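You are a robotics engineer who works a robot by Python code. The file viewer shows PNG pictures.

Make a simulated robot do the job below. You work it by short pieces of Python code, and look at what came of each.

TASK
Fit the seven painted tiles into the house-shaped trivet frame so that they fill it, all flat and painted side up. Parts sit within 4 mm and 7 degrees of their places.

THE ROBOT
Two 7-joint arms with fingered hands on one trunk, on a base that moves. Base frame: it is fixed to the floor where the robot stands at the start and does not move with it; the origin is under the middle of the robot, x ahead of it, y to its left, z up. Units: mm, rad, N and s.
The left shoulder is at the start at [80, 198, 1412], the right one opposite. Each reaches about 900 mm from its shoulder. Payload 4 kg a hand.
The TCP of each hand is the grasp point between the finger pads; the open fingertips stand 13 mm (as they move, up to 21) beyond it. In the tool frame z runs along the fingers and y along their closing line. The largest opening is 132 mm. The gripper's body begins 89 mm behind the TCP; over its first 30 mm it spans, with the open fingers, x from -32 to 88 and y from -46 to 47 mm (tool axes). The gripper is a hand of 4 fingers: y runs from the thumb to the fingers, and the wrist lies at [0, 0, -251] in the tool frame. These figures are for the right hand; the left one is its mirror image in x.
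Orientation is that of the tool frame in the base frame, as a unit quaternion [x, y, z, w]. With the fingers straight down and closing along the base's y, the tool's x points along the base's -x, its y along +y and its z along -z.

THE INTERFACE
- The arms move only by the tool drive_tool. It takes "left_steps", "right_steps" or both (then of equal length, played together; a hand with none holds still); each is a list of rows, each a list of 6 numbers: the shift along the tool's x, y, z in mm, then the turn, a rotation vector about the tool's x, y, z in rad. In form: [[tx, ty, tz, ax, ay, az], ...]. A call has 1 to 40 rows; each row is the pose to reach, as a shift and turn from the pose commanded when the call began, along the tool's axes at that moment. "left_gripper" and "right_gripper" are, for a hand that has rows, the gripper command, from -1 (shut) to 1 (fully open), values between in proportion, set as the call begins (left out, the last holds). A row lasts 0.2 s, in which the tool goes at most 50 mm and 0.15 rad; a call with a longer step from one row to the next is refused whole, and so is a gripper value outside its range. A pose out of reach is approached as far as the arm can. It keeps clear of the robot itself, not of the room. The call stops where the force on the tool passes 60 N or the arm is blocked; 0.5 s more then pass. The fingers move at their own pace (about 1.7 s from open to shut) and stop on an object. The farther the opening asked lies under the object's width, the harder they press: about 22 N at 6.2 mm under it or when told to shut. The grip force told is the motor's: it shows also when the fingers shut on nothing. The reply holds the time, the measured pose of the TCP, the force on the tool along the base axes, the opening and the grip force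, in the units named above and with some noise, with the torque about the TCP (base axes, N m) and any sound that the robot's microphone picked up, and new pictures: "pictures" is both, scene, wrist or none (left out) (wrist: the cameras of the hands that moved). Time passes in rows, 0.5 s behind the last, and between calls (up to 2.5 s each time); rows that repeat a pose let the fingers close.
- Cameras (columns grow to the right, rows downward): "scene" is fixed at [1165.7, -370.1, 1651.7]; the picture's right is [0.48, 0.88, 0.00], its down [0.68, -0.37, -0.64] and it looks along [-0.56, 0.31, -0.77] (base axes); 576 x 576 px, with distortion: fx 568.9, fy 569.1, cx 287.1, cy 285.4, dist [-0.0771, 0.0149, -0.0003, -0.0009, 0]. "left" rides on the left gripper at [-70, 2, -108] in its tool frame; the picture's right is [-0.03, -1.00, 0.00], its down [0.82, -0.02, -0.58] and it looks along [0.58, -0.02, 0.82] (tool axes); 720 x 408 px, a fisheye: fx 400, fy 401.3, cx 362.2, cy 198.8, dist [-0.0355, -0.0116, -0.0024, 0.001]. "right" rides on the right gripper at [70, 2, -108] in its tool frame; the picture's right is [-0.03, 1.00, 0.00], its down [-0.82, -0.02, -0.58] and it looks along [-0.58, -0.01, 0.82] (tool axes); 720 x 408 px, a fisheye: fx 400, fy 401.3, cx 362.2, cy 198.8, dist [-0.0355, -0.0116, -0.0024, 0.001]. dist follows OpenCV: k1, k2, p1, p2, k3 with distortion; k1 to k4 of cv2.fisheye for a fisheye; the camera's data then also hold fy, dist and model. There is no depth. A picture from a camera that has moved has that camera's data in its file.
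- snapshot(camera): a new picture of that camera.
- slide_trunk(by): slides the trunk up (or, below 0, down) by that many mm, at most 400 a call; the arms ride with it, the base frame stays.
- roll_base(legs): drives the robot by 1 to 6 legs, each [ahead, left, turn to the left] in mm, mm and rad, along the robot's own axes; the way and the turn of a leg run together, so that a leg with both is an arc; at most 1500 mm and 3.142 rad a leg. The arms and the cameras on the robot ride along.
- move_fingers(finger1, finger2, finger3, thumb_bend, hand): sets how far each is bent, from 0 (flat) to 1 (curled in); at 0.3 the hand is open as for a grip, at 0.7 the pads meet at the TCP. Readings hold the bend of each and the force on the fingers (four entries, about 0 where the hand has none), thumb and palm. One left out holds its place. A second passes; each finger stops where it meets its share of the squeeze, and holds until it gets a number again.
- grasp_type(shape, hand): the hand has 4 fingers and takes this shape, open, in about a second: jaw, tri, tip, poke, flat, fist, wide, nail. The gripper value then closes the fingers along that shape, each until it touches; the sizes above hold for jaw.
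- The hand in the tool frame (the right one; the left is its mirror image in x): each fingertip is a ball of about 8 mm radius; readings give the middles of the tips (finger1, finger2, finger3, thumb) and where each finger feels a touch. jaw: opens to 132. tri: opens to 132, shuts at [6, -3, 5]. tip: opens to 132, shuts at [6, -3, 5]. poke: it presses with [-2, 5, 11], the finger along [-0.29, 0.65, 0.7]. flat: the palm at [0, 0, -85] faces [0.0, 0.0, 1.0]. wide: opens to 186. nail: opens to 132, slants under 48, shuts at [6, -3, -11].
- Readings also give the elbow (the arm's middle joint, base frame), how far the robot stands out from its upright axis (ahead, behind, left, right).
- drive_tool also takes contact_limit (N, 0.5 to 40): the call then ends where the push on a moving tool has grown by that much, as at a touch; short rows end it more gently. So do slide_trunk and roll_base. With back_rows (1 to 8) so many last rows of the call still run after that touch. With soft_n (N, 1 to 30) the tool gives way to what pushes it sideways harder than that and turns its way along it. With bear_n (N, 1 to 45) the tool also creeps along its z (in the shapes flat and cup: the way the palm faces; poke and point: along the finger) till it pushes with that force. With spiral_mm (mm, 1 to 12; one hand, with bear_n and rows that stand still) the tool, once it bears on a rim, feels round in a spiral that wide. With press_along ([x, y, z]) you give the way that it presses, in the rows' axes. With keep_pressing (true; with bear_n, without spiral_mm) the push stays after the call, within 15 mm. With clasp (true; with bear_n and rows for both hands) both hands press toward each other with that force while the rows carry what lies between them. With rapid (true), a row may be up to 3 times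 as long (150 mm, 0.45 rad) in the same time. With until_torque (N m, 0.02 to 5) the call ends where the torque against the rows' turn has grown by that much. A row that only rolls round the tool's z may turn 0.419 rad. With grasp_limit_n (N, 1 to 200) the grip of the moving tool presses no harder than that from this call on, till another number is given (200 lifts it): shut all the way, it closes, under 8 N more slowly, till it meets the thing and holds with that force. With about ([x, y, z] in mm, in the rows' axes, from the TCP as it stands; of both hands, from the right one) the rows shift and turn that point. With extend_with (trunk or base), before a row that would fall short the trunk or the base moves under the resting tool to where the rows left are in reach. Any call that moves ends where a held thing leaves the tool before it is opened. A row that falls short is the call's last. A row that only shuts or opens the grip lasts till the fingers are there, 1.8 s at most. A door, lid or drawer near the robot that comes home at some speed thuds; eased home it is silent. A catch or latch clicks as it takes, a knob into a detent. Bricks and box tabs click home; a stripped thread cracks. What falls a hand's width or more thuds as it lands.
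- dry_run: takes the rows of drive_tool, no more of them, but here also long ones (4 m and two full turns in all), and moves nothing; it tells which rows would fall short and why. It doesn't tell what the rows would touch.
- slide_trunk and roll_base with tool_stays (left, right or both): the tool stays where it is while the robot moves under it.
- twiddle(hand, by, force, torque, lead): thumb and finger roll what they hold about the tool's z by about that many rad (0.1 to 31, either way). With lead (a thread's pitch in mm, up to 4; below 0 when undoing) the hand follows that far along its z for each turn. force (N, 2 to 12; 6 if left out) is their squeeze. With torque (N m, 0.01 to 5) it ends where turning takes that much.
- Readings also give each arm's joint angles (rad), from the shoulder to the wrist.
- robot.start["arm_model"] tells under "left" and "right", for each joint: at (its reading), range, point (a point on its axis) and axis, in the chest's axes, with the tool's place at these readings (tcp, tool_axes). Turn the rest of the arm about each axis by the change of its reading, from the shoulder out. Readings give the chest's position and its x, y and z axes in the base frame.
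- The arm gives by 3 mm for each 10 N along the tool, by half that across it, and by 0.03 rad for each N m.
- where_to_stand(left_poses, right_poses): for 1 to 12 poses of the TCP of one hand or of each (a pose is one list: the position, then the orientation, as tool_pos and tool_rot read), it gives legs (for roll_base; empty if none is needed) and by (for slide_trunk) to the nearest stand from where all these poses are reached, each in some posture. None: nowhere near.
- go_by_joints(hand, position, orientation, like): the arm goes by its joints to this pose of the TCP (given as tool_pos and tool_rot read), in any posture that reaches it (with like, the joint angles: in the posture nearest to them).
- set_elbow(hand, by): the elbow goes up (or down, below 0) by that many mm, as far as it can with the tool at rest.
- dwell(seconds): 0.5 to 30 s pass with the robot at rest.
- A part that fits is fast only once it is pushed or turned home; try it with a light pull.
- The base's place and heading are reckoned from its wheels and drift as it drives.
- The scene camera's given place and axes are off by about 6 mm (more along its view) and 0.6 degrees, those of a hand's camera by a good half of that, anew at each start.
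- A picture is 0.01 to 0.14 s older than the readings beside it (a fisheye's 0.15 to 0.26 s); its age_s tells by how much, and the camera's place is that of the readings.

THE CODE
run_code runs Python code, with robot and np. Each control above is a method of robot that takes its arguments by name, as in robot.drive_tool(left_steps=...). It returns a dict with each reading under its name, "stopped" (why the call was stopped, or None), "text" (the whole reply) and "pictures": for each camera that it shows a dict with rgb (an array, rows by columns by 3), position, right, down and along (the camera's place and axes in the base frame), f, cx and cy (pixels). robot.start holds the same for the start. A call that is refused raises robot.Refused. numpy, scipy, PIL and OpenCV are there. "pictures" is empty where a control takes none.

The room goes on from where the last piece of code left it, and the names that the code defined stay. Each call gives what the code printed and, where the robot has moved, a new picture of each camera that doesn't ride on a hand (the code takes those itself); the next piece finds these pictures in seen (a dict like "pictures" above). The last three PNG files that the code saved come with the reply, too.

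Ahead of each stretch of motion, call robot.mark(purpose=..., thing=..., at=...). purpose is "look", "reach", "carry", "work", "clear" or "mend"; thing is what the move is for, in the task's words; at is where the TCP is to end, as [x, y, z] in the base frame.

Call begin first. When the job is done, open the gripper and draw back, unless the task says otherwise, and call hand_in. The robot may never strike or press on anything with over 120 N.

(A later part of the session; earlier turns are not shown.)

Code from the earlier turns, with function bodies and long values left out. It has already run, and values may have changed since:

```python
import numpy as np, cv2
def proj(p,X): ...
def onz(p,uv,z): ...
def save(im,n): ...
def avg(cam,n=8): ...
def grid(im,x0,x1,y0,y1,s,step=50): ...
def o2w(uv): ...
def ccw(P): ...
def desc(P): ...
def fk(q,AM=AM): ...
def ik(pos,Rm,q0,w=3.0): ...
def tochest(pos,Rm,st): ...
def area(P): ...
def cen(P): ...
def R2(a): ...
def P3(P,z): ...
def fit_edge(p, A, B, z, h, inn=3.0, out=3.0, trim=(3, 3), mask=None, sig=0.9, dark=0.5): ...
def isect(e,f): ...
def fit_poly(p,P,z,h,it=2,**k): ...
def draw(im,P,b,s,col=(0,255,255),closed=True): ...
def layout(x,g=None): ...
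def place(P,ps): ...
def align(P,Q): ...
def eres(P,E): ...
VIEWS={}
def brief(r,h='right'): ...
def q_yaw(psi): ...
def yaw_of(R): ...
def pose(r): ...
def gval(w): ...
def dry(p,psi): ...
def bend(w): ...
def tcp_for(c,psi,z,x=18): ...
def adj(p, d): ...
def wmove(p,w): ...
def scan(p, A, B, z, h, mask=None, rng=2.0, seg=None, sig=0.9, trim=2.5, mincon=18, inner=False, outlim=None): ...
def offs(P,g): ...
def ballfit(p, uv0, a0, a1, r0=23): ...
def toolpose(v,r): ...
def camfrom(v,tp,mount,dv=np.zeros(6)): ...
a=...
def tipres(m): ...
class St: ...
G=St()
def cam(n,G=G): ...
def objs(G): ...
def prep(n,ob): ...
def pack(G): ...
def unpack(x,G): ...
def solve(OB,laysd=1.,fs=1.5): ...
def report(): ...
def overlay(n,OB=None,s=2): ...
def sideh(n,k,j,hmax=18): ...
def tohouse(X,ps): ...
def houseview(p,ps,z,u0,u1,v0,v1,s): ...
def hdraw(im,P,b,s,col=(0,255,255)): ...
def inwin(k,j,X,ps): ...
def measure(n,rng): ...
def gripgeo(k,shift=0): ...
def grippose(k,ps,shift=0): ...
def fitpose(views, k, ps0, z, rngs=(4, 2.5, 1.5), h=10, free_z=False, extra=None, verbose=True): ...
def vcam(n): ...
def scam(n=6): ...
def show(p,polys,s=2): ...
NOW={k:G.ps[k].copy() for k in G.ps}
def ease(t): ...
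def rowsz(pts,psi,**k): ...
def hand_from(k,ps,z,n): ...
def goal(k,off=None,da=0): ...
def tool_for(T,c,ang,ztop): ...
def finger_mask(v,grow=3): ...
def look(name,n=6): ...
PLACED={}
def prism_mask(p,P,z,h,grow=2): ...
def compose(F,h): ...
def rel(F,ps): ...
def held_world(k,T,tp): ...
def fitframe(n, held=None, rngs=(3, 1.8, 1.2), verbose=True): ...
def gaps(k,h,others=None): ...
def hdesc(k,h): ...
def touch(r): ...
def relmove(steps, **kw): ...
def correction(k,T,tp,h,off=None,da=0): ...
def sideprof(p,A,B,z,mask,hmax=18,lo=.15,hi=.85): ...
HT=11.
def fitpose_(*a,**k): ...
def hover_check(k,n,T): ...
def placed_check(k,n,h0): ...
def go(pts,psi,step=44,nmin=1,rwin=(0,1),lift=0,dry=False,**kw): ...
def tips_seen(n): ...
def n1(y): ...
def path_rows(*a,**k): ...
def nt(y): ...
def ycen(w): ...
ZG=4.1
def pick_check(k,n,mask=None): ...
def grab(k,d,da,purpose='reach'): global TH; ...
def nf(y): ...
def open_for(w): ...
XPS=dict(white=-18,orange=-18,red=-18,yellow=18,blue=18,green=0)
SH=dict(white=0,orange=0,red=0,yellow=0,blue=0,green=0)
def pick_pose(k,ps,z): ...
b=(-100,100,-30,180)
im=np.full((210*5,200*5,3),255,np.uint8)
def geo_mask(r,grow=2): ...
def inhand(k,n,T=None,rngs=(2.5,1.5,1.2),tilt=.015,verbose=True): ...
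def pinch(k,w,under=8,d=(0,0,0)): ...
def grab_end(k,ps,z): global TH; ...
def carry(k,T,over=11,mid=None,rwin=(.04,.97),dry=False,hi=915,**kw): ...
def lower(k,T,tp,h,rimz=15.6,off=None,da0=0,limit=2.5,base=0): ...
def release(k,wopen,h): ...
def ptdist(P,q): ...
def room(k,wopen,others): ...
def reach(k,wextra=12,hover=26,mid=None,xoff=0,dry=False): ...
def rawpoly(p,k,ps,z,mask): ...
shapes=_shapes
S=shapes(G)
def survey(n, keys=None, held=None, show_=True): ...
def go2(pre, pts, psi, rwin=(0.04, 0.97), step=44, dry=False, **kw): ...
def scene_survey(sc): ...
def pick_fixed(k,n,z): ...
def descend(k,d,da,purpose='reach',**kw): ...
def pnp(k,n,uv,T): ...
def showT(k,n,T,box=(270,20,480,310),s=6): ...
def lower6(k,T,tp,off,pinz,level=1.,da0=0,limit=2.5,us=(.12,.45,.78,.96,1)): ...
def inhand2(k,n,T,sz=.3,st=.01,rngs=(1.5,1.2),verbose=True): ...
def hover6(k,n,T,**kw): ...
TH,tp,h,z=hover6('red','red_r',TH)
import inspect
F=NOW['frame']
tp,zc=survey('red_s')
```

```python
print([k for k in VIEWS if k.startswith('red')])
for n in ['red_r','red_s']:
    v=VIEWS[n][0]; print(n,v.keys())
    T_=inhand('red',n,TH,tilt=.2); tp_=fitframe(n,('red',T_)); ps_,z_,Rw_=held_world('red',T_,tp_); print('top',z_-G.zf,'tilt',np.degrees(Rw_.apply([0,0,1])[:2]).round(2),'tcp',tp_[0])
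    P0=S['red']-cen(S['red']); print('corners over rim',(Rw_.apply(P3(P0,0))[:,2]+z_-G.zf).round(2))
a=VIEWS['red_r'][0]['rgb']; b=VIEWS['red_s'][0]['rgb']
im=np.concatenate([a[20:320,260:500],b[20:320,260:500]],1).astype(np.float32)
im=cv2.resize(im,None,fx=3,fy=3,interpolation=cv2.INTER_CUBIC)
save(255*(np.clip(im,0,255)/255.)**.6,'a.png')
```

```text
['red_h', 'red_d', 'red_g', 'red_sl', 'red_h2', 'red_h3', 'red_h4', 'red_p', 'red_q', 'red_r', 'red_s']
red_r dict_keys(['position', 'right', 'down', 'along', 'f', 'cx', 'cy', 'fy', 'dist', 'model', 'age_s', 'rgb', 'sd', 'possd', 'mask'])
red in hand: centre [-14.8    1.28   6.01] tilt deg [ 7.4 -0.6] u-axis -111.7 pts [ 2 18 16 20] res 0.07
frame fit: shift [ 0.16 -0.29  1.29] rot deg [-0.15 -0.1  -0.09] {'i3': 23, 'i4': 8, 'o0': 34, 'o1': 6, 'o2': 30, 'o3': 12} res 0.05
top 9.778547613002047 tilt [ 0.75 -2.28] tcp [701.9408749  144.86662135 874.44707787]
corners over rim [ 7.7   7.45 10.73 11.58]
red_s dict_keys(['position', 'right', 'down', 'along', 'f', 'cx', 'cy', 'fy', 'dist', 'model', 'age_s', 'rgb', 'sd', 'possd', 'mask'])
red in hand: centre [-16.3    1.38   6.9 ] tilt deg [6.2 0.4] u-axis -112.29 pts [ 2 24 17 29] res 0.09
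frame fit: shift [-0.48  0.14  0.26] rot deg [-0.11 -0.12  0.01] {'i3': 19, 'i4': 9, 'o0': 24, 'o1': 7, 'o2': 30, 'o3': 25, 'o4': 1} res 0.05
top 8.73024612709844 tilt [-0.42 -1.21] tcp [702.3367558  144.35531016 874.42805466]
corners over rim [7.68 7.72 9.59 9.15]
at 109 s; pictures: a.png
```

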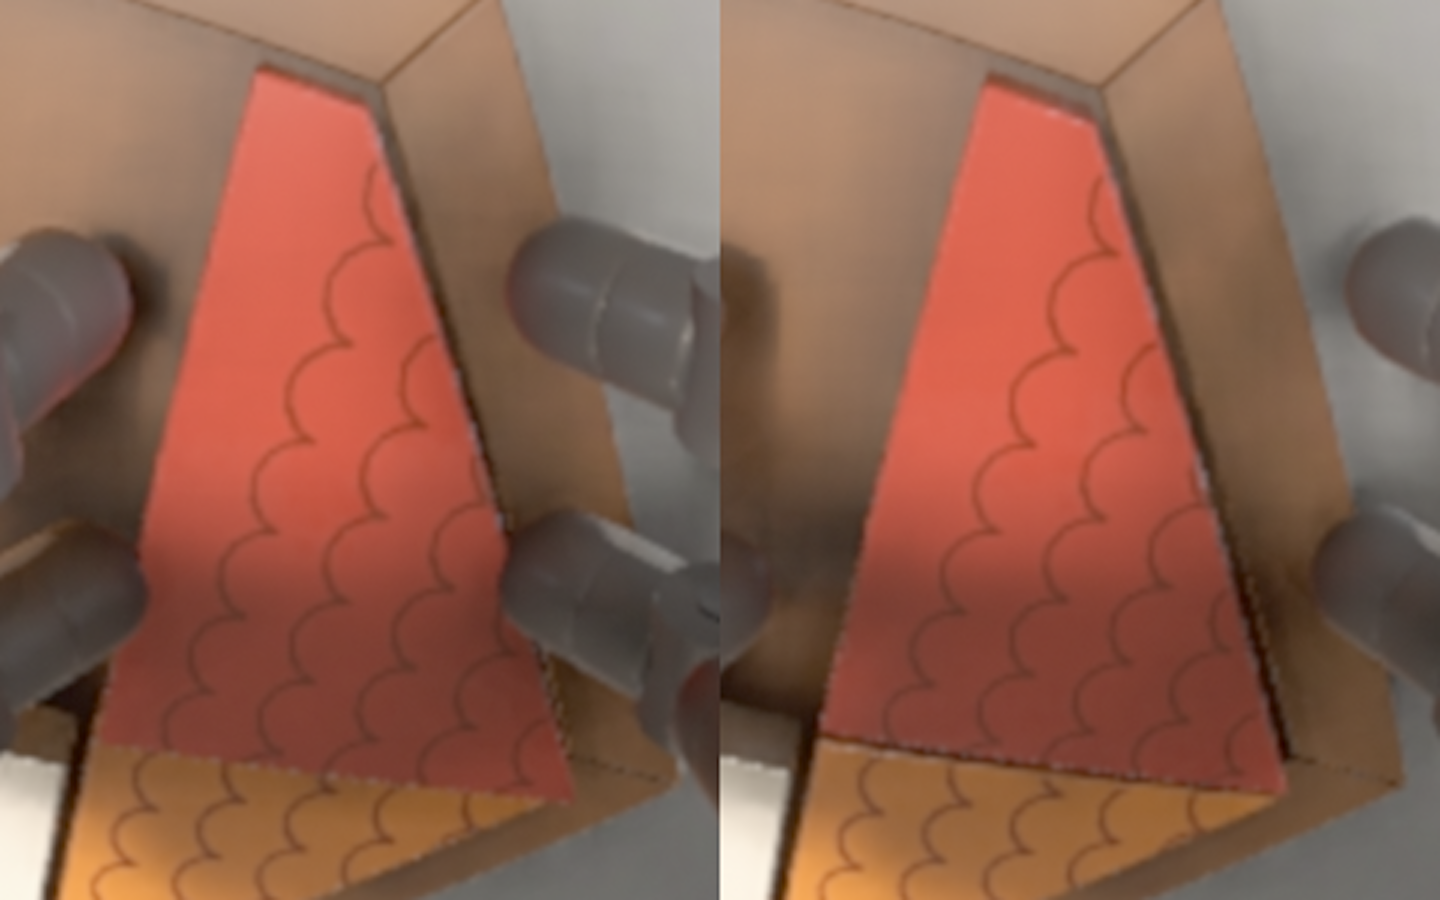

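```python
PLACED['white']=np.array([0.6,-1.85,0]); PLACED['orange']=np.array([1.55,0.0,0])
print(PLACED['red'])
sc=scam()
for k in ['yellow','blue','green']: print(k,cen(place(S[k],NOW[k])).round(1),pick_pose(k,NOW[k],G.zt))
room('yellow',64,['green','blue'])
reach('yellow',dry=True)
```

```text
[ 0.47843006  0.25515526 -0.01250027]
yellow [ 641.8 -364.9] (array([ 654.24705339, -351.19160881,  863.05527806]), np.float64(46.7063273711764), np.float64(51.84487269524831))
blue [673.3 -80.2] (array([690.08607197, -88.28517853, 863.05527806]), np.float64(-21.83991374808265), np.float64(46.10374858284734))
green [ 754.7 -263.3] (array([ 755.05215635, -264.1527446 ,  863.05527806]), np.float64(111.30324668916336), np.float64(47.239456492284354))
18 1 {'green': np.float64(128.3), 'blue': np.float64(230.6)}
18 -1 {'green': np.float64(106.0), 'blue': np.float64(274.4)}
-18 1 {'green': np.float64(94.3), 'blue': np.float64(198.7)}
-18 -1 {'green': np.float64(70.2), 'blue': np.float64(248.1)}
18 every row is in reach [[702.0, 144.0, 885.0], [702.0, 134.0, 897.0], [701.0, 105.0, 906.0], [700.0, 64.0, 912.0], [698.0, 23.0, 915.0], [695.0, -18.0, 917.0], [692.0, -59.0, 918.0], [688.0, -101.0, 918.0], [684.0, -142.0, 918.0], [679.0, -183.0, 917.0], [674.0, -224.0, 915.0], [668.0, -265.0, 912.0], [662.0, -305.0, 908.0], [657.0, -333.0, 901.0], [655.0, -347.0, 894.0], [654.0, -351.0, 890.0], [654.0, -351.0, 889.0], [654.0, -351.0, 889.0]]
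at 109 s; pictures: scene, a.png
```

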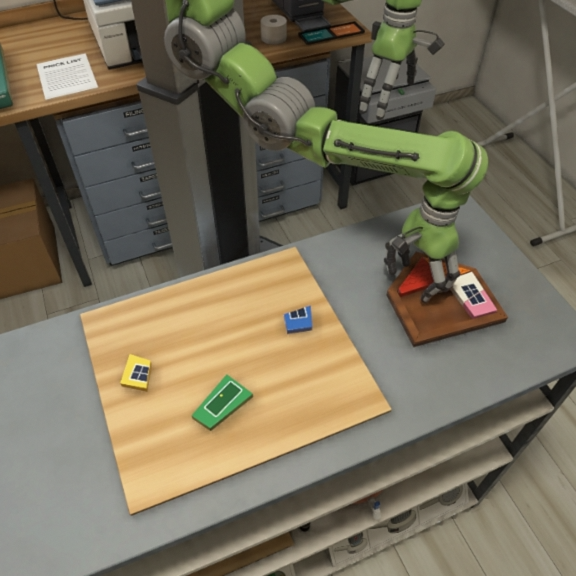

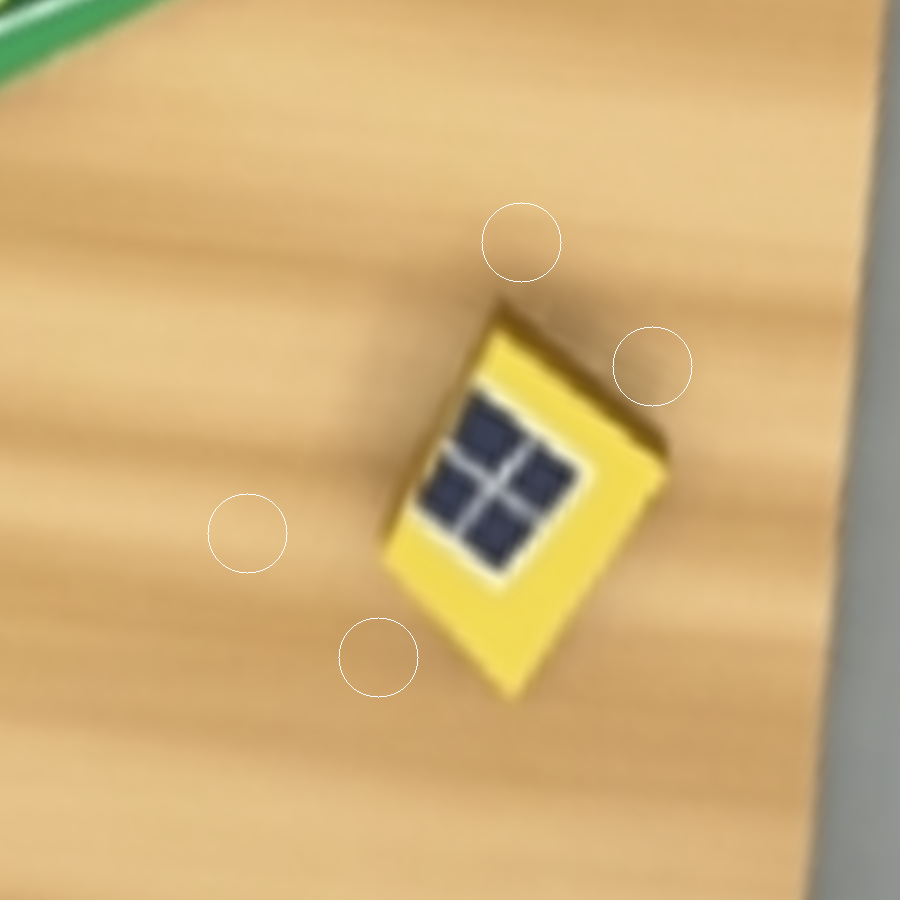

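```python
print(SH,ZG)
def idle(k,sh,wc=9):
    c,psi,w=grippose(k,np.zeros(3),sh); R_=q_yaw(psi); t=np.r_[c,0]-R_.apply([XPS[k],0,0]); out=[]
    for x in (18,-18):
        for y in (1,-1):
            ww=w if x==XPS[k] or XPS[k]==0 else w-wc
            q=(t+R_.apply([x,y*(ww/2+8),0]))[:2]; out.append((x,y,q.round(1).tolist(),round(ptdist(S[k],q)-8,1)))
    print(k,sh,'pinch',c.round(1),'cen',cen(S[k]).round(1),'psi',round(psi,1),'w',round(w,1),out)
for k in ['yellow','blue','green']:
    for s in (-3,0,3): idle(k,SH[k]+s)
```

```text
{'white': 0, 'orange': 0, 'red': -8, 'yellow': 0, 'blue': 0, 'green': 0} 4.1
yellow -3 pinch [-48.5  59.4] cen [-48.5  62.9] psi -93.9 w 51.4 [(18, 1, [-14.8, 57.1], np.float64(-0.0)), (18, -1, [-82.1, 61.7], np.float64(0.0)), (-18, 1, [-21.8, 21.5], np.float64(18.1)), (-18, -1, [-80.1, 25.5], np.float64(4.8))]
yellow 0 pinch [-48.3  62.4] cen [-48.5  62.9] psi -93.9 w 51.8 [(18, 1, [-14.4, 60.0], np.float64(0.0)), (18, -1, [-82.1, 64.7], np.float64(0.0)), (-18, 1, [-21.4, 24.4], np.float64(15.3)), (-18, -1, [-80.1, 28.5], np.float64(2.2))]
yellow 3 pinch [-48.   65.4] cen [-48.5  62.9] psi -93.9 w 52.3 [(18, 1, [-14.0, 63.0], np.float64(0.0)), (18, -1, [-82.1, 67.7], np.float64(-0.0)), (-18, 1, [-21.0, 27.4], np.float64(12.5)), (-18, -1, [-80.1, 31.5], np.float64(0.0))]
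blue -3 pinch [-51.3  17.8] cen [-49.8  21.3] psi -93.9 w 45.7 [(18, 1, [-20.6, 15.7], np.float64(0.0)), (18, -1, [-82.1, 19.9], np.float64(0.0)), (-18, 1, [-27.5, -19.9], np.float64(12.8)), (-18, -1, [-80.1, -16.3], np.float64(10.0))]
blue 0 pinch [-51.1  20.8] cen [-49.8  21.3] psi -93.9 w 46.1 [(18, 1, [-20.1, 18.7], np.float64(0.0)), (18, -1, [-82.1, 23.0], np.float64(0.0)), (-18, 1, [-27.1, -16.9], np.float64(9.9)), (-18, -1, [-80.1, -13.3], np.float64(7.2))]
blue 3 pinch [-50.9  23.8] cen [-49.8  21.3] psi -93.9 w 46.5 [(18, 1, [-19.7, 21.7], np.float64(0.0)), (18, -1, [-82.1, 26.0], np.float64(0.0)), (-18, 1, [-26.7, -13.9], np.float64(7.1)), (-18, -1, [-80.1, -10.3], np.float64(4.5))]
green -3 pinch [-0.1 38.8] cen [-0.  40.9] psi -91.4 w 47.9 [(18, 1, [32.3, 56.1], np.float64(2.0)), (18, -1, [-31.6, 57.6], np.float64(2.0)), (-18, 1, [31.4, 20.1], np.float64(-2.0)), (-18, -1, [-32.5, 21.6], np.float64(-2.0))]
green 0 pinch [-0.1 41.8] cen [-0.  40.9] psi -91.4 w 47.2 [(18, 1, [32.0, 59.1], np.float64(2.0)), (18, -1, [-31.2, 60.6], np.float64(2.0)), (-18, 1, [31.1, 23.1], np.float64(-2.0)), (-18, -1, [-32.1, 24.6], np.float64(-2.0))]
green 3 pinch [ 0.  44.8] cen [-0.  40.9] psi -91.4 w 46.6 [(18, 1, [31.7, 62.1], np.float64(2.0)), (18, -1, [-30.8, 63.6], np.float64(2.0)), (-18, 1, [30.8, 26.1], np.float64(-2.0)), (-18, -1, [-31.7, 27.6], np.float64(-2.0))]
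at 109 s; pictures: none, as the robot has not moved
```

```python
SH['yellow']=-2; k='yellow'
pts,psi,w=reach(k)
r=go(pts,psi,lift=12,rwin=(.04,.97))
v=look(k+'_h'); ps,z,d,da,w=pick_check(k,k+'_h')
sc=scam(); scene_survey(sc)
```

```text
t 112.8 stop None pos [656.6, -349.4, 890.1] rot [-0.398, 0.917, 0.001, 0.002] F [-0.4, -0.2, 0.0] w 64.8 gf 0.1
   tips [[18.0, 39.6, 5.2], [-18.2, 40.7, 4.5], [-18.0, -39.4, 5.2], [18.1, -41.7, 4.6]] bend [0.5, 0.5, 0.51, 0.5] ff [0.0, 0.0, 0.0, 0.0, 0.1, 0.1] q [1.22, -0.047, 0.852, 0.983, 2.344, 2.239, -0.74]
expected [ 641.77 -364.92]
yellow centre [ 641.76 -364.86] ang 140.58 z 860.0 pts [11 16 12  3] res 0.07
to go [ -1.55  -0.29 -25.64] yaw -0.3 w 51.6
  scene pink off [ 1.5  -1.22] turn 0.32 gaps {'bottom': 0.1, 'Rwall': -0.16, 'white': 0.83}
  scene white off [ 0.97 -2.16] turn 0.15 gaps {'Rwall': 0.45, 'Rroof': 2.8, 'pink': 0.14, 'orange': 3.33}
  scene orange off [1.96 0.4 ] turn 0.68 gaps {'Rwall': 0.37, 'Rroof': -0.62, 'Lroof': 3.12, 'white': 3.29, 'red': 0.39}
  scene red off [2.82 0.17] turn -0.46 gaps {'Rroof': 0.35, 'Lroof': 2.71, 'Lwall': 4.06, 'orange': -0.28}
at 113 s; pictures: scene, a.png, b.png
```

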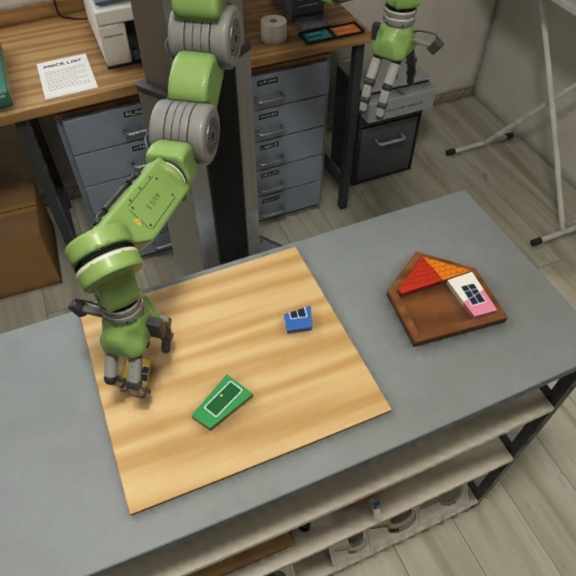

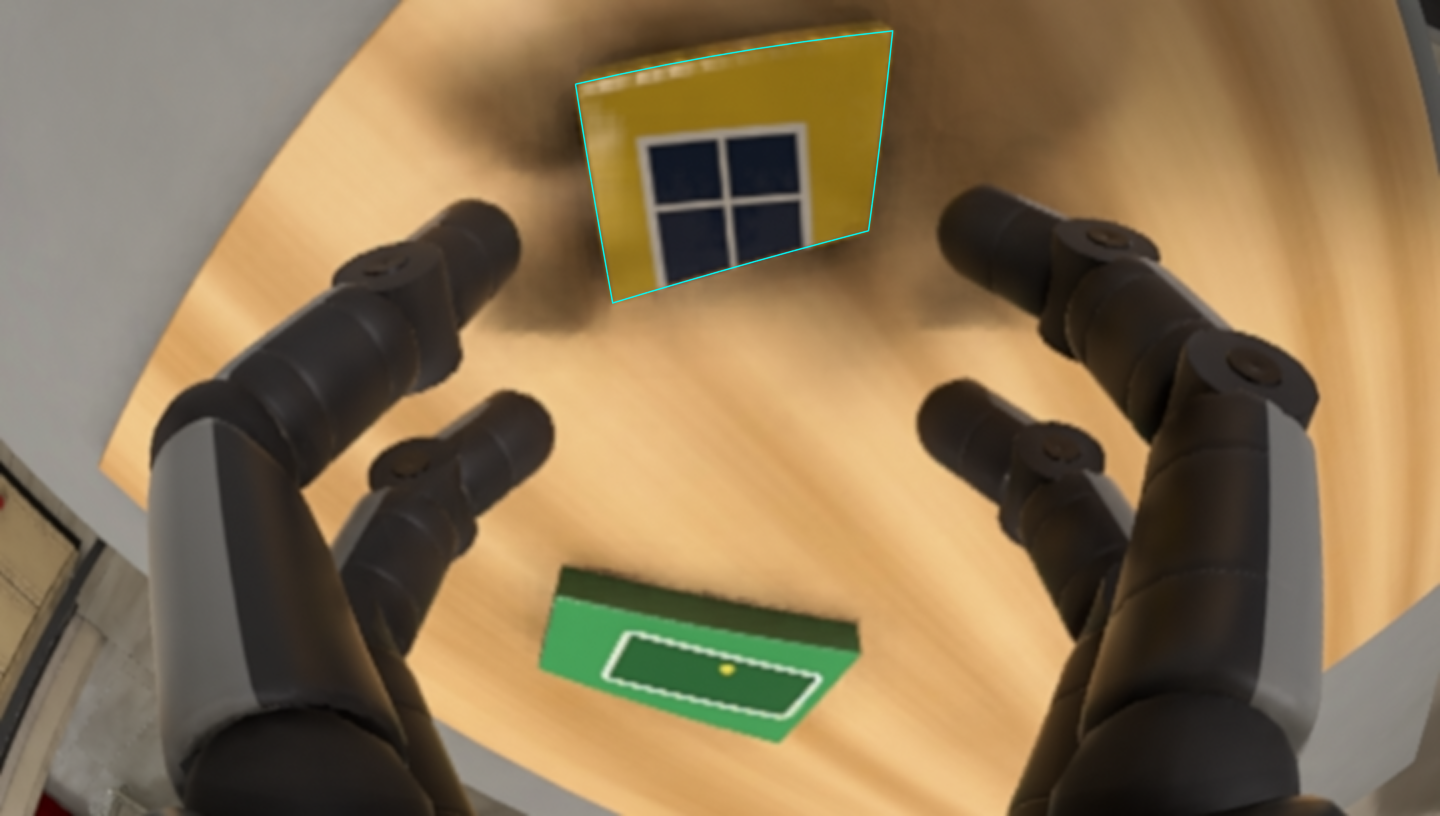

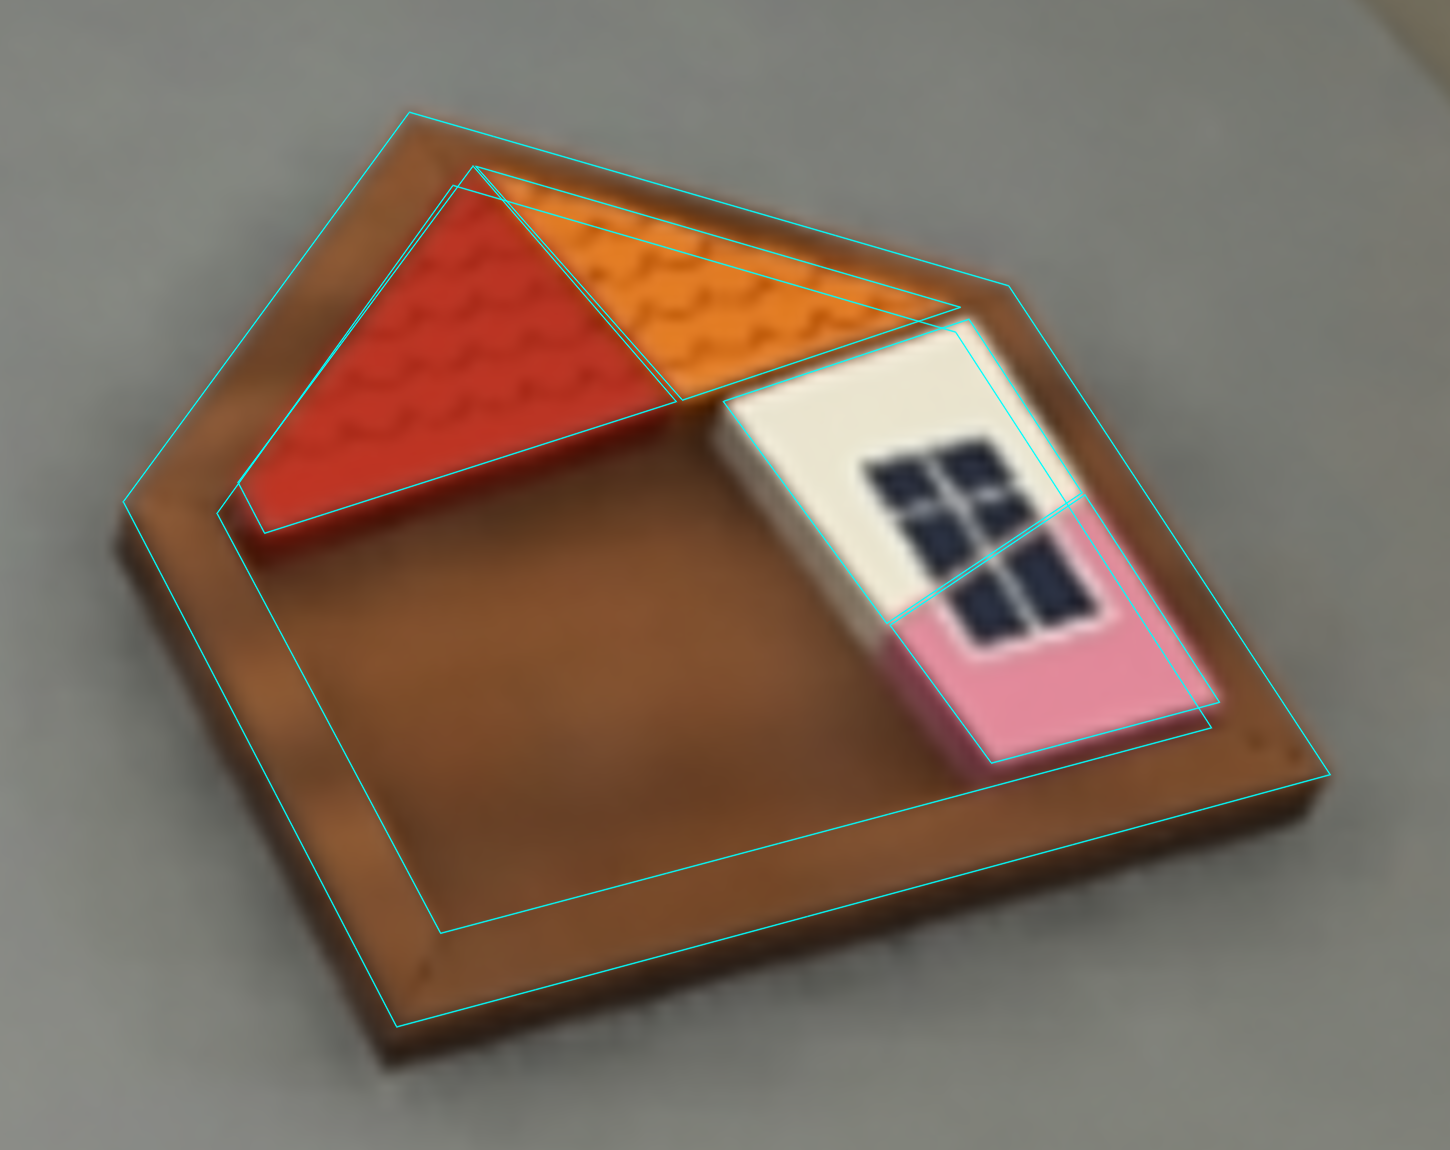

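```python
d[2]-=.3
r=descend(k,d,da,contact_limit=5)
v=look(k+'_d'); out=pick_check(k,k+'_d')
```

```text
t 114.4 stop None pos [655.7, -351.8, 863.5] rot [-0.394, 0.919, 0.001, 0.001] F [-0.3, 0.3, 0.5] w 64.8 gf 0.0
   tips [[18.0, 39.6, 5.2], [-18.2, 40.7, 4.5], [-18.0, -39.4, 5.2], [18.1, -41.7, 4.6]] bend [0.5, 0.5, 0.51, 0.5] ff [0.0, 0.1, 0.0, 0.0, 0.0, 0.0] q [1.222, -0.026, 0.775, 0.981, 2.4, 2.147, -0.677]
[]
expected [ 641.77 -364.92]
yellow centre [ 642.03 -365.85] ang 140.83 z 858.76 pts [11 16 12  3] res 0.11
to go [ 0.24  0.17 -0.54] yaw 0.51 w 51.6
at 114 s; pictures: scene, a.png
```

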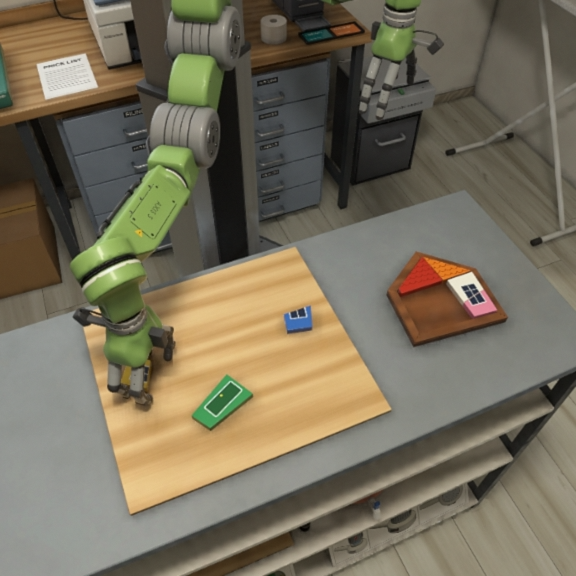

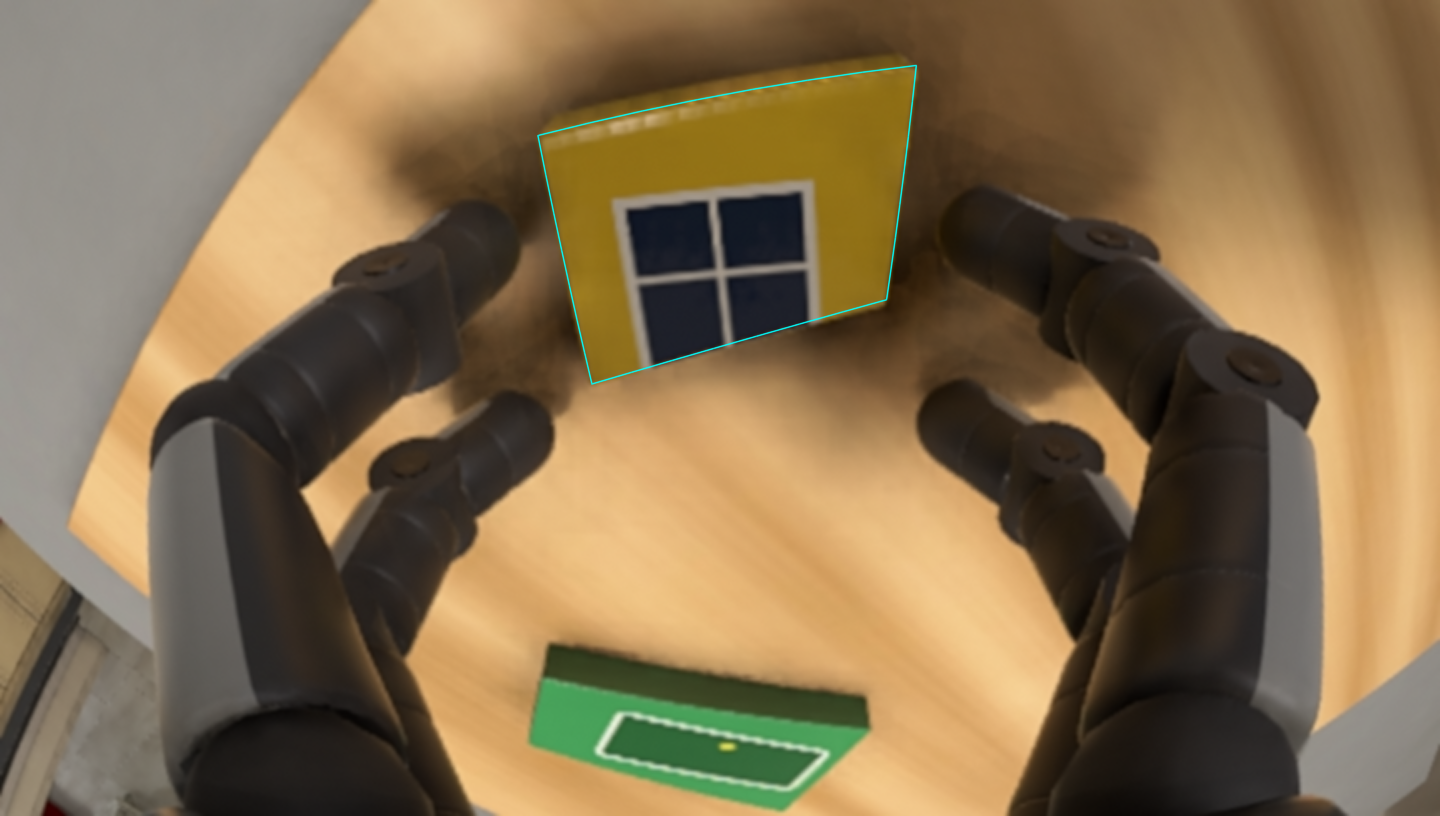

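```python
v=look(k+'_d',10); out=pick_check(k,k+'_d'); ps,z=out[:2]
p=vcam(k+'_d'); im=show(p,[(place(S[k],ps),z)],6)[100:1250,1500:2900]; save(255*(im/255.)**.7,'a.png')
```

```text
expected [ 641.77 -364.92]
yellow centre [ 642.06 -365.82] ang 140.84 z 858.77 pts [11 16 12  3] res 0.1
to go [ 0.27  0.2  -0.53] yaw 0.53 w 51.6
at 114 s; pictures: a.png
```

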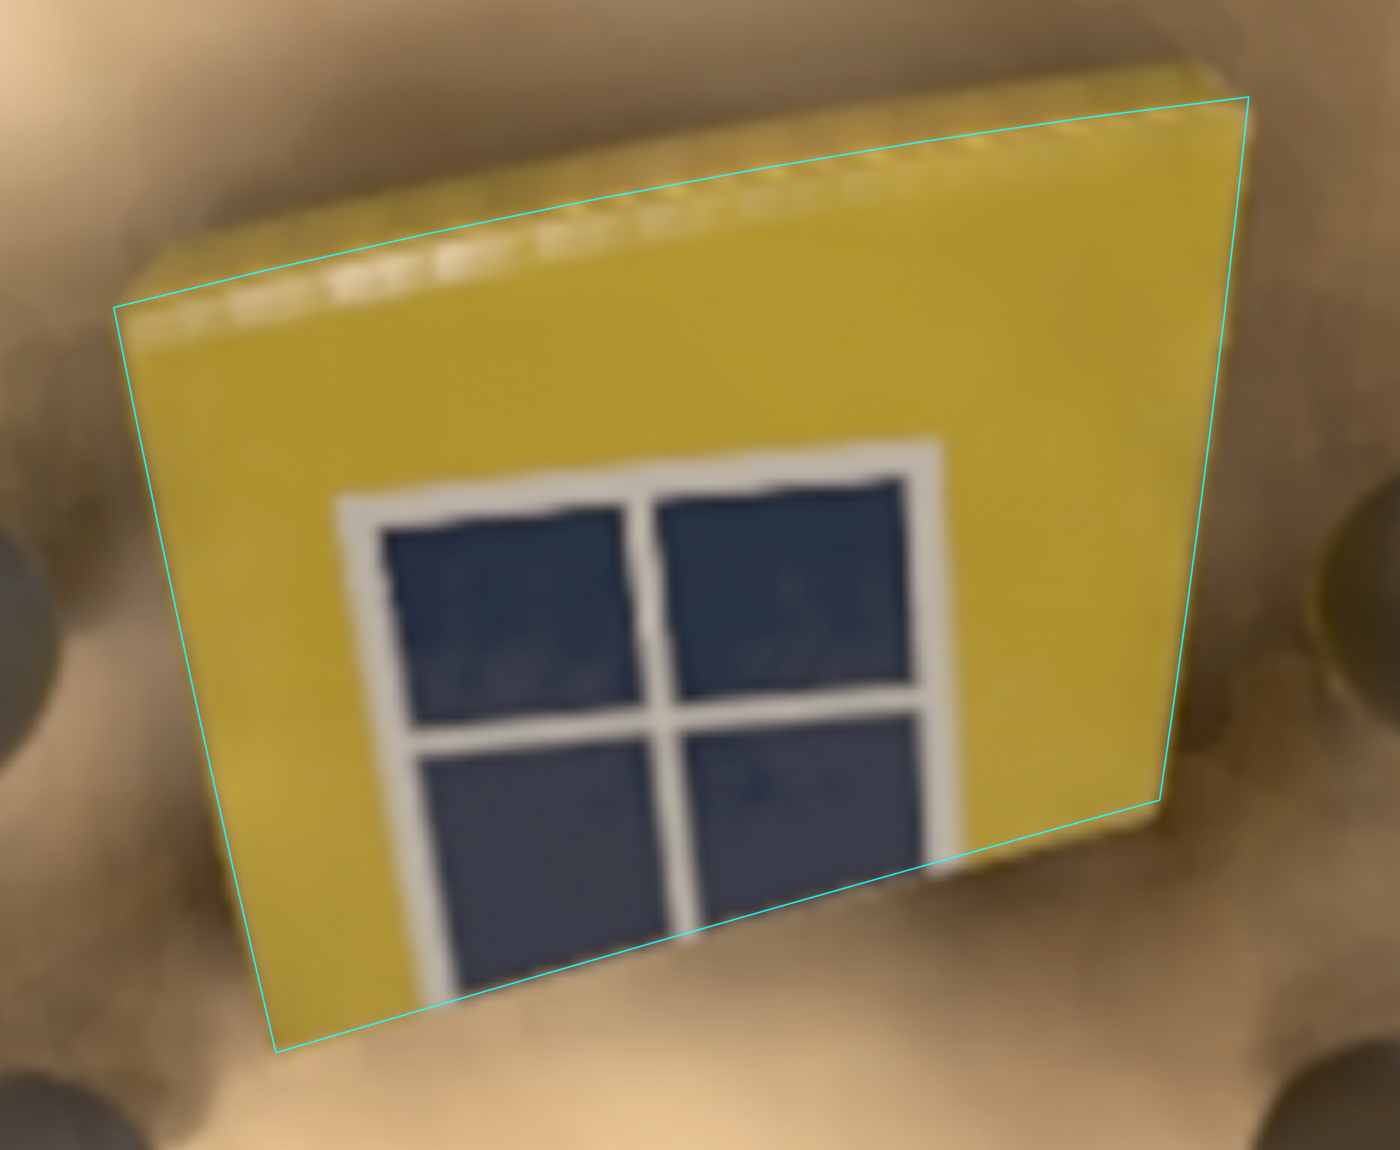

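```python
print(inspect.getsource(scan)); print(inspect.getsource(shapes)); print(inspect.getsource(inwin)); print({a:(np.round(b,2) if not isinstance(b,dict) else b) for a,b in vars(G).items()})
```

```text
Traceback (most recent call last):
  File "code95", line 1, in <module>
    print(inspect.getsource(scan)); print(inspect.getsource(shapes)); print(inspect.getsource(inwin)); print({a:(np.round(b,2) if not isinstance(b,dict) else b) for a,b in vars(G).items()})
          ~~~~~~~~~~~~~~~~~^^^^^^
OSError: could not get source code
at 114 s; pictures: none, as the robot has not moved
```

```python
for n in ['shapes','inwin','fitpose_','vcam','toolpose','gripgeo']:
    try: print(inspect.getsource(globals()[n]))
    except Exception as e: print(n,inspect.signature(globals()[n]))
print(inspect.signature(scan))
print({a:b for a,b in vars(G).items()})
def edges(k,n,ps,z,P=None,rng=2.5,mincon=10,mask=None,p=None):
    p=vcam(n) if p is None else p; P=place(S[k] if P is None else P,ps); m=finger_mask(VIEWS[n][0]) if mask is None else mask; out={}
    for j in range(len(P)):
        A,B=P[j],P[(j+1)%len(P)]; t=(B-A)/np.linalg.norm(B-A); o=[]
        for uv,sd,e in scan(p,A,B,z,HT,mask=m,rng=rng,sig=1.,mincon=mincon):
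            X=onz(p,uv,z)[:2]; o.append((round(float((X-A)@t),1),round(float((X-A)@[t[1],-t[0]]),2)))
        print(n,j,o); out[j]=o
    return out
_=edges(k,k+'_d',ps,z)
psh,zh=fitpose_([(vcam(k+'_h'),finger_mask(vcam(k+'_h')),1.)],k,NOW[k],G.zt,free_z=True); _=edges(k,k+'_h',psh,zh)
```

```text
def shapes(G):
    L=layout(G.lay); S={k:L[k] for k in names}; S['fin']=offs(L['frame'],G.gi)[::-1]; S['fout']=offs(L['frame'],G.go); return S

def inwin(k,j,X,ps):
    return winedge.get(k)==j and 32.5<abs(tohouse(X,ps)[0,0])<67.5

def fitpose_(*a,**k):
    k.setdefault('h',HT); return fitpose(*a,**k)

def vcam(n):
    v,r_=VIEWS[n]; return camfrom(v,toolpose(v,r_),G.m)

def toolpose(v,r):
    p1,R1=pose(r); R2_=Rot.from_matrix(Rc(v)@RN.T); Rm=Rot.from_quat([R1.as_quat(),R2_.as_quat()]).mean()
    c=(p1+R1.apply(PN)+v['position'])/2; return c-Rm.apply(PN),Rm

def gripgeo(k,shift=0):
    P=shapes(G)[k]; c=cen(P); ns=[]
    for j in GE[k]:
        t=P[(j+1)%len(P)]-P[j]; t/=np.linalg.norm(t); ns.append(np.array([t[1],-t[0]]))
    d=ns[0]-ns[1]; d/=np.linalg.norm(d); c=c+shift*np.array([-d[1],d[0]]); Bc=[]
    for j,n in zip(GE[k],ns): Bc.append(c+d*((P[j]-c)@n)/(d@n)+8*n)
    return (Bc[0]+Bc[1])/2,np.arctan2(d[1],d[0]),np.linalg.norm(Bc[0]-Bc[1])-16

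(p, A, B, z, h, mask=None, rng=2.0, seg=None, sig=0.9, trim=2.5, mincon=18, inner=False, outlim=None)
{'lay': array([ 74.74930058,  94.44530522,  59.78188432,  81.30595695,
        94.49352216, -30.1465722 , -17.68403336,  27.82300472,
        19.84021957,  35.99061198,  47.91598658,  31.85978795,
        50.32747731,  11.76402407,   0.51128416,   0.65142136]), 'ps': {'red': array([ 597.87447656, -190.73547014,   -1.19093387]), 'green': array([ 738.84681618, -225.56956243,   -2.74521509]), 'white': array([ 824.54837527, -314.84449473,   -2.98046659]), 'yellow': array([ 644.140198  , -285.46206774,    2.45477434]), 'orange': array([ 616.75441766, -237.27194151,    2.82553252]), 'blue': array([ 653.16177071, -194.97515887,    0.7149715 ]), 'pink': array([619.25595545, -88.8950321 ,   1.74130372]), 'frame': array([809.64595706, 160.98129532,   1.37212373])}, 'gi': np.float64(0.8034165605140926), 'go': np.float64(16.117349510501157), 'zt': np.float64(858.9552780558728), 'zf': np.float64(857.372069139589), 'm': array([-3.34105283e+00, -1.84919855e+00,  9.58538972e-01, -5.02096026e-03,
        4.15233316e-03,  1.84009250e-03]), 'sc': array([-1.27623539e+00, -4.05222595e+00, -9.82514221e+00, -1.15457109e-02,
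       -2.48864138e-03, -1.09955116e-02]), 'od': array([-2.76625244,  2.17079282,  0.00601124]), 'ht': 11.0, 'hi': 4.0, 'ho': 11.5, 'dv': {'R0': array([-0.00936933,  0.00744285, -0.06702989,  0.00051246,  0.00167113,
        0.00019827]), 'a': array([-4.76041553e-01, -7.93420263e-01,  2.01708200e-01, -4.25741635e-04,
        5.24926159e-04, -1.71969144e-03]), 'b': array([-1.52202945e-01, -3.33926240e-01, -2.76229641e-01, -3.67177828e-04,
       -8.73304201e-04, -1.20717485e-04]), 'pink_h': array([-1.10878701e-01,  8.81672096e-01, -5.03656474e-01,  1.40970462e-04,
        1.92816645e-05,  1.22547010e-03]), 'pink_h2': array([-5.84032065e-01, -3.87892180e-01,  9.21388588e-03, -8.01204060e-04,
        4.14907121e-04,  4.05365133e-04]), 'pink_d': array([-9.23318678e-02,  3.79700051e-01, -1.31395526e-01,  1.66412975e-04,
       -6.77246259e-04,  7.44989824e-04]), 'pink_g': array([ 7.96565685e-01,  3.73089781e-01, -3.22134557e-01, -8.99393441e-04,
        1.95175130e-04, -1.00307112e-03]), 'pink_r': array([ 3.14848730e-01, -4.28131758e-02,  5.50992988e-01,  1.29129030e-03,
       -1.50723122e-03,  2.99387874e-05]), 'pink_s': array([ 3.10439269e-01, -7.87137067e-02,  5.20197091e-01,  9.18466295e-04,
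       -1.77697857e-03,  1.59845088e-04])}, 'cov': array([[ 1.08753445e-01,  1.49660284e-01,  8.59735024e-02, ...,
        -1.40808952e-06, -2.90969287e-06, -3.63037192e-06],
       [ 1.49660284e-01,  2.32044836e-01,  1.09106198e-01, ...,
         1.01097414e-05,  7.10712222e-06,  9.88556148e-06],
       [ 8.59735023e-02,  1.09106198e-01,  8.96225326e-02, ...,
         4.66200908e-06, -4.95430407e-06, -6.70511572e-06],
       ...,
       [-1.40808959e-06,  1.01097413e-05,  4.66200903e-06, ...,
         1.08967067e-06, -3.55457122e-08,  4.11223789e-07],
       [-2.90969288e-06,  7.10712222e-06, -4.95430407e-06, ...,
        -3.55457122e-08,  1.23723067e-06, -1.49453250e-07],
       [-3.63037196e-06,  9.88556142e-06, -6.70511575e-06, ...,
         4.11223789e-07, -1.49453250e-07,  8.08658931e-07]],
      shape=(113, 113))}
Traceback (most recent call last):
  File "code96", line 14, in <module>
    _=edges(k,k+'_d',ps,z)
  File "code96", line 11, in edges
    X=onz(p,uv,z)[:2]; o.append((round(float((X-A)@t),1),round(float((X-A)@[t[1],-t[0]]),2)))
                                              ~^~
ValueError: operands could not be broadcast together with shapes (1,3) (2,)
at 114 s; pictures: none, as the robot has not moved
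```

```python
def edges(k,n,ps,z,P=None,rng=2.5,mincon=8,mask=None,p=None,verbose=True):
    p=vcam(n) if p is None else p; P=place(S[k] if P is None else P,ps); m=finger_mask(VIEWS[n][0]) if mask is None else mask; out={}
    for j in range(len(P)):
        A,B=P[j],P[(j+1)%len(P)]; t=(B-A)/np.linalg.norm(B-A); o=[]
        for uv,sd,e in scan(p,A,B,z,HT,mask=m,rng=rng,sig=1.,mincon=mincon):
            X=np.ravel(onz(p,uv,z))[:2]; o.append((round(float((X-A)@t),1),round(float((X-A)@[t[1],-t[0]]),2)))
        if verbose: print(n,j,o)
        out[j]=o
    return out
_=edges(k,k+'_d',ps,z)
psh,zh=fitpose_([(vcam(k+'_h'),finger_mask(vcam(k+'_h')),1.)],k,NOW[k],G.zt,free_z=True); _=edges(k,k+'_h',psh,zh)
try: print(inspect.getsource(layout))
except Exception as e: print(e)
```

```text
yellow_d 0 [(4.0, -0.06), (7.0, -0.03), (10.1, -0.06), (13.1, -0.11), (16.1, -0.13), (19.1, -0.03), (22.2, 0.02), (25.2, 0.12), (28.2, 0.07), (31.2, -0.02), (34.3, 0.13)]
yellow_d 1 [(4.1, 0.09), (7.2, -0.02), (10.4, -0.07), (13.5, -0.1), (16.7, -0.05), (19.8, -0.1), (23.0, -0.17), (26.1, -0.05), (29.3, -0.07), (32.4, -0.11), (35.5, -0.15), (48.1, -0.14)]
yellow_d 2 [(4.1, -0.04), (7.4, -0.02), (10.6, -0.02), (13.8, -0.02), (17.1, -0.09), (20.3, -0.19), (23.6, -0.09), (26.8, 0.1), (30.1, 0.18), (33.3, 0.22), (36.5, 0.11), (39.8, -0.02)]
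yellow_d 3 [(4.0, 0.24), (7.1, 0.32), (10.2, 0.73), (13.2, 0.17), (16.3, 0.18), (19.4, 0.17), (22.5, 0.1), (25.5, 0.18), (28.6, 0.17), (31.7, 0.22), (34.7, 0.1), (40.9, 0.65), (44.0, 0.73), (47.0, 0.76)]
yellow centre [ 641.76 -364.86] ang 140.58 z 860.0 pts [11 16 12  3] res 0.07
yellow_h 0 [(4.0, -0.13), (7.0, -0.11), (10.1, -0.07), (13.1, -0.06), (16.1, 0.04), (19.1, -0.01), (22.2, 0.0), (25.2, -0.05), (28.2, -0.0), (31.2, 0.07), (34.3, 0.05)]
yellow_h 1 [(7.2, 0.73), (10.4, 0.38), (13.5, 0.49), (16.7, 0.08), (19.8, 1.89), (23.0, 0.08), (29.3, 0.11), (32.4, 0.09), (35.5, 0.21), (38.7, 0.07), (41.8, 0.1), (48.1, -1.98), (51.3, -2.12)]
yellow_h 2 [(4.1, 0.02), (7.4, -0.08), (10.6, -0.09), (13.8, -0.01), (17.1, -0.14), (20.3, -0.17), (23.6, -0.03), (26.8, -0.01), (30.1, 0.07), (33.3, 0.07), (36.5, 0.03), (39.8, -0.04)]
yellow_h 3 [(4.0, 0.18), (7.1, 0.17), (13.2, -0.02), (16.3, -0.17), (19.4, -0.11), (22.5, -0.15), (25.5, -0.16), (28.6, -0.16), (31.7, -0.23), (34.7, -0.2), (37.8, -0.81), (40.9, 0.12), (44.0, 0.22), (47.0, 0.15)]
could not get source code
at 114 s; pictures: none, as the robot has not moved
```

```python
ps,z,d,da,w=out
r=pinch(k,w,under=10,d=(0.2,0.2,-0.4))
grab_end(k,ps,z)
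carry(k,TH,mid=np.array([705,-110,915]),dry=True)
```

```text
t 116.3 stop None pos [655.7, -351.8, 863.9] rot [-0.394, 0.919, 0.001, 0.0] F [-0.4, 0.6, -0.2] w 43.0 gf 5.1
   tips [[17.9, 32.5, 6.1], [-18.1, 24.3, 4.6], [-17.8, -23.5, 4.1], [18.1, -32.0, 5.9]] bend [0.55, 0.6, 0.6, 0.56] ff [3.8, 0.1, 0.1, 0.0, 3.6, 0.0] q [1.222, -0.026, 0.777, 0.981, 2.4, 2.147, -0.679]
['right_touch: [[19.3, 27.2, 6.2], -, -, [18.8, -26.1, 6.6]]']
yellow in hand: centre [20.63  0.23  2.29] tilt deg [ 0.6 -0.1] u-axis 5.25 pts [ 5 16  6  2] res 0.08
18 every row is in reach [[656.0, -352.0, 869.0], [657.0, -345.0, 883.0], [663.0, -318.0, 896.0], [671.0, -279.0, 904.0], [679.0, -240.0, 909.0], [688.0, -200.0, 912.0], [696.0, -160.0, 914.0], [705.0, -121.0, 915.0], [713.0, -81.0, 915.0], [722.0, -41.0, 915.0], [731.0, -2.0, 913.0], [740.0, 38.0, 910.0], [748.0, 77.0, 905.0], [754.0, 104.0, 897.0], [757.0, 117.0, 888.0], [758.0, 119.0, 882.0], [758.0, 119.0, 882.0], [758.0, 119.0, 882.0]]
at 116 s; pictures: scene, a.png
```

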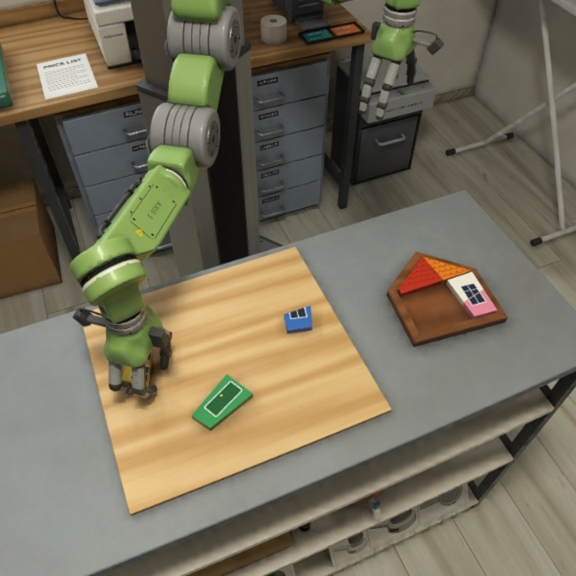

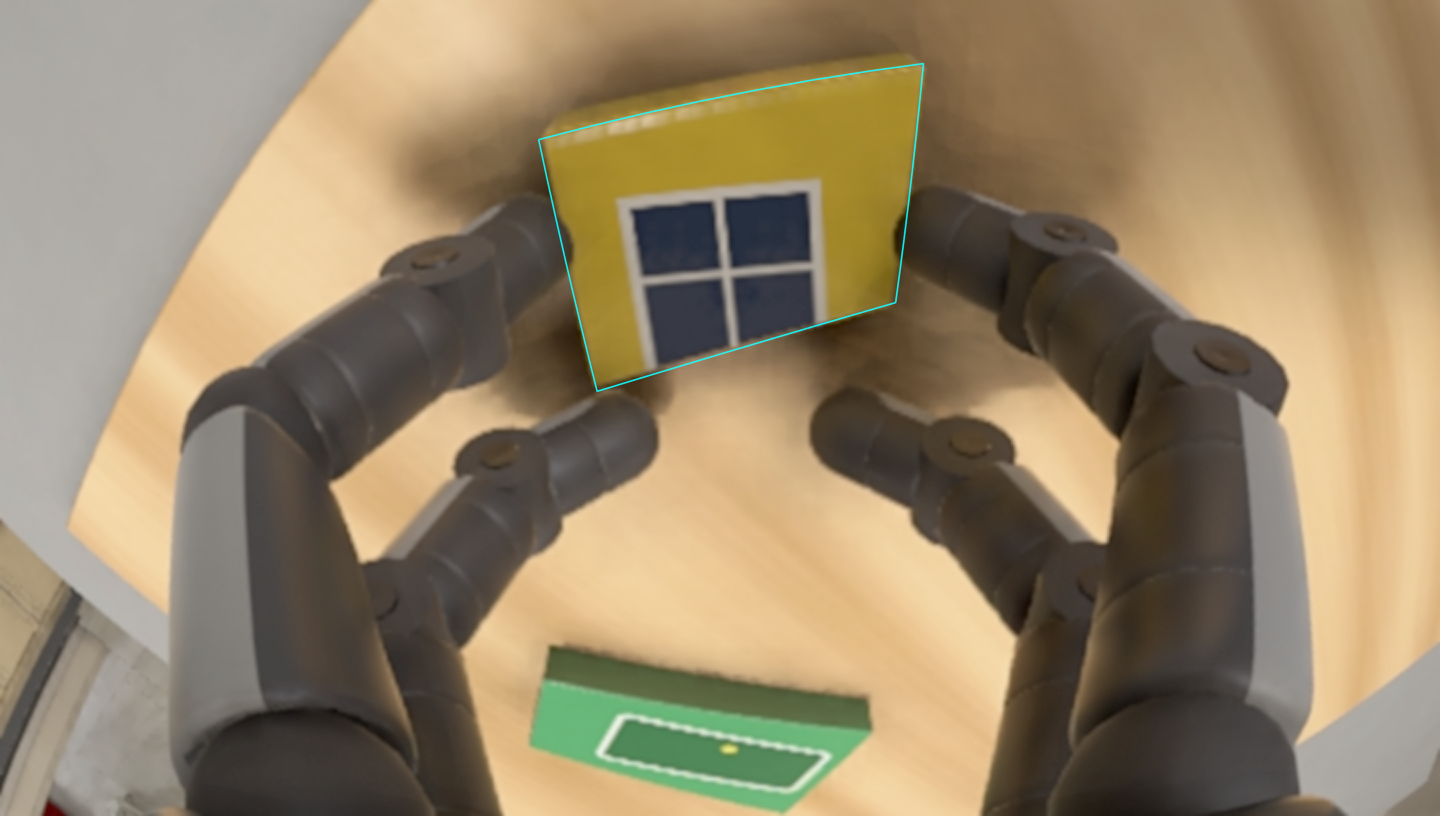

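```python
r=robot.dwell(seconds=.5); brief(r); print(touch(r))
v=look(k+'_g'); T0=hand_from(k,ps,859.2,k+'_d'); print(T0[1])
TH=inhand2(k,k+'_g',T0)
```

```text
t 116.8 stop None pos [655.4, -351.7, 863.6] rot [-0.394, 0.919, 0.0, 0.0] F [1.3, 0.4, 0.9] w 42.5 gf 2.5
   tips [[17.9, 31.5, 4.6], [-17.8, 20.8, 3.2], [-18.1, -21.0, 2.7], [17.7, -31.5, 4.9]] bend [0.55, 0.63, 0.63, 0.56] ff [5.1, 0.0, 0.0, 0.0, 5.6, 0.0] q [1.222, -0.03, 0.777, 0.983, 2.4, 2.147, -0.677]
['right_touch: [[19.2, 27.0, 5.5], -, -, [19.2, -25.7, 4.6]]']
[20.22280645 -0.58337493  4.14574809]
yellow in hand: centre [20.29  0.18  3.99] tilt deg [-0.   0.1] u-axis 4.28 pts [ 4 16  6  2] res 0.14
at 117 s; pictures: scene
```

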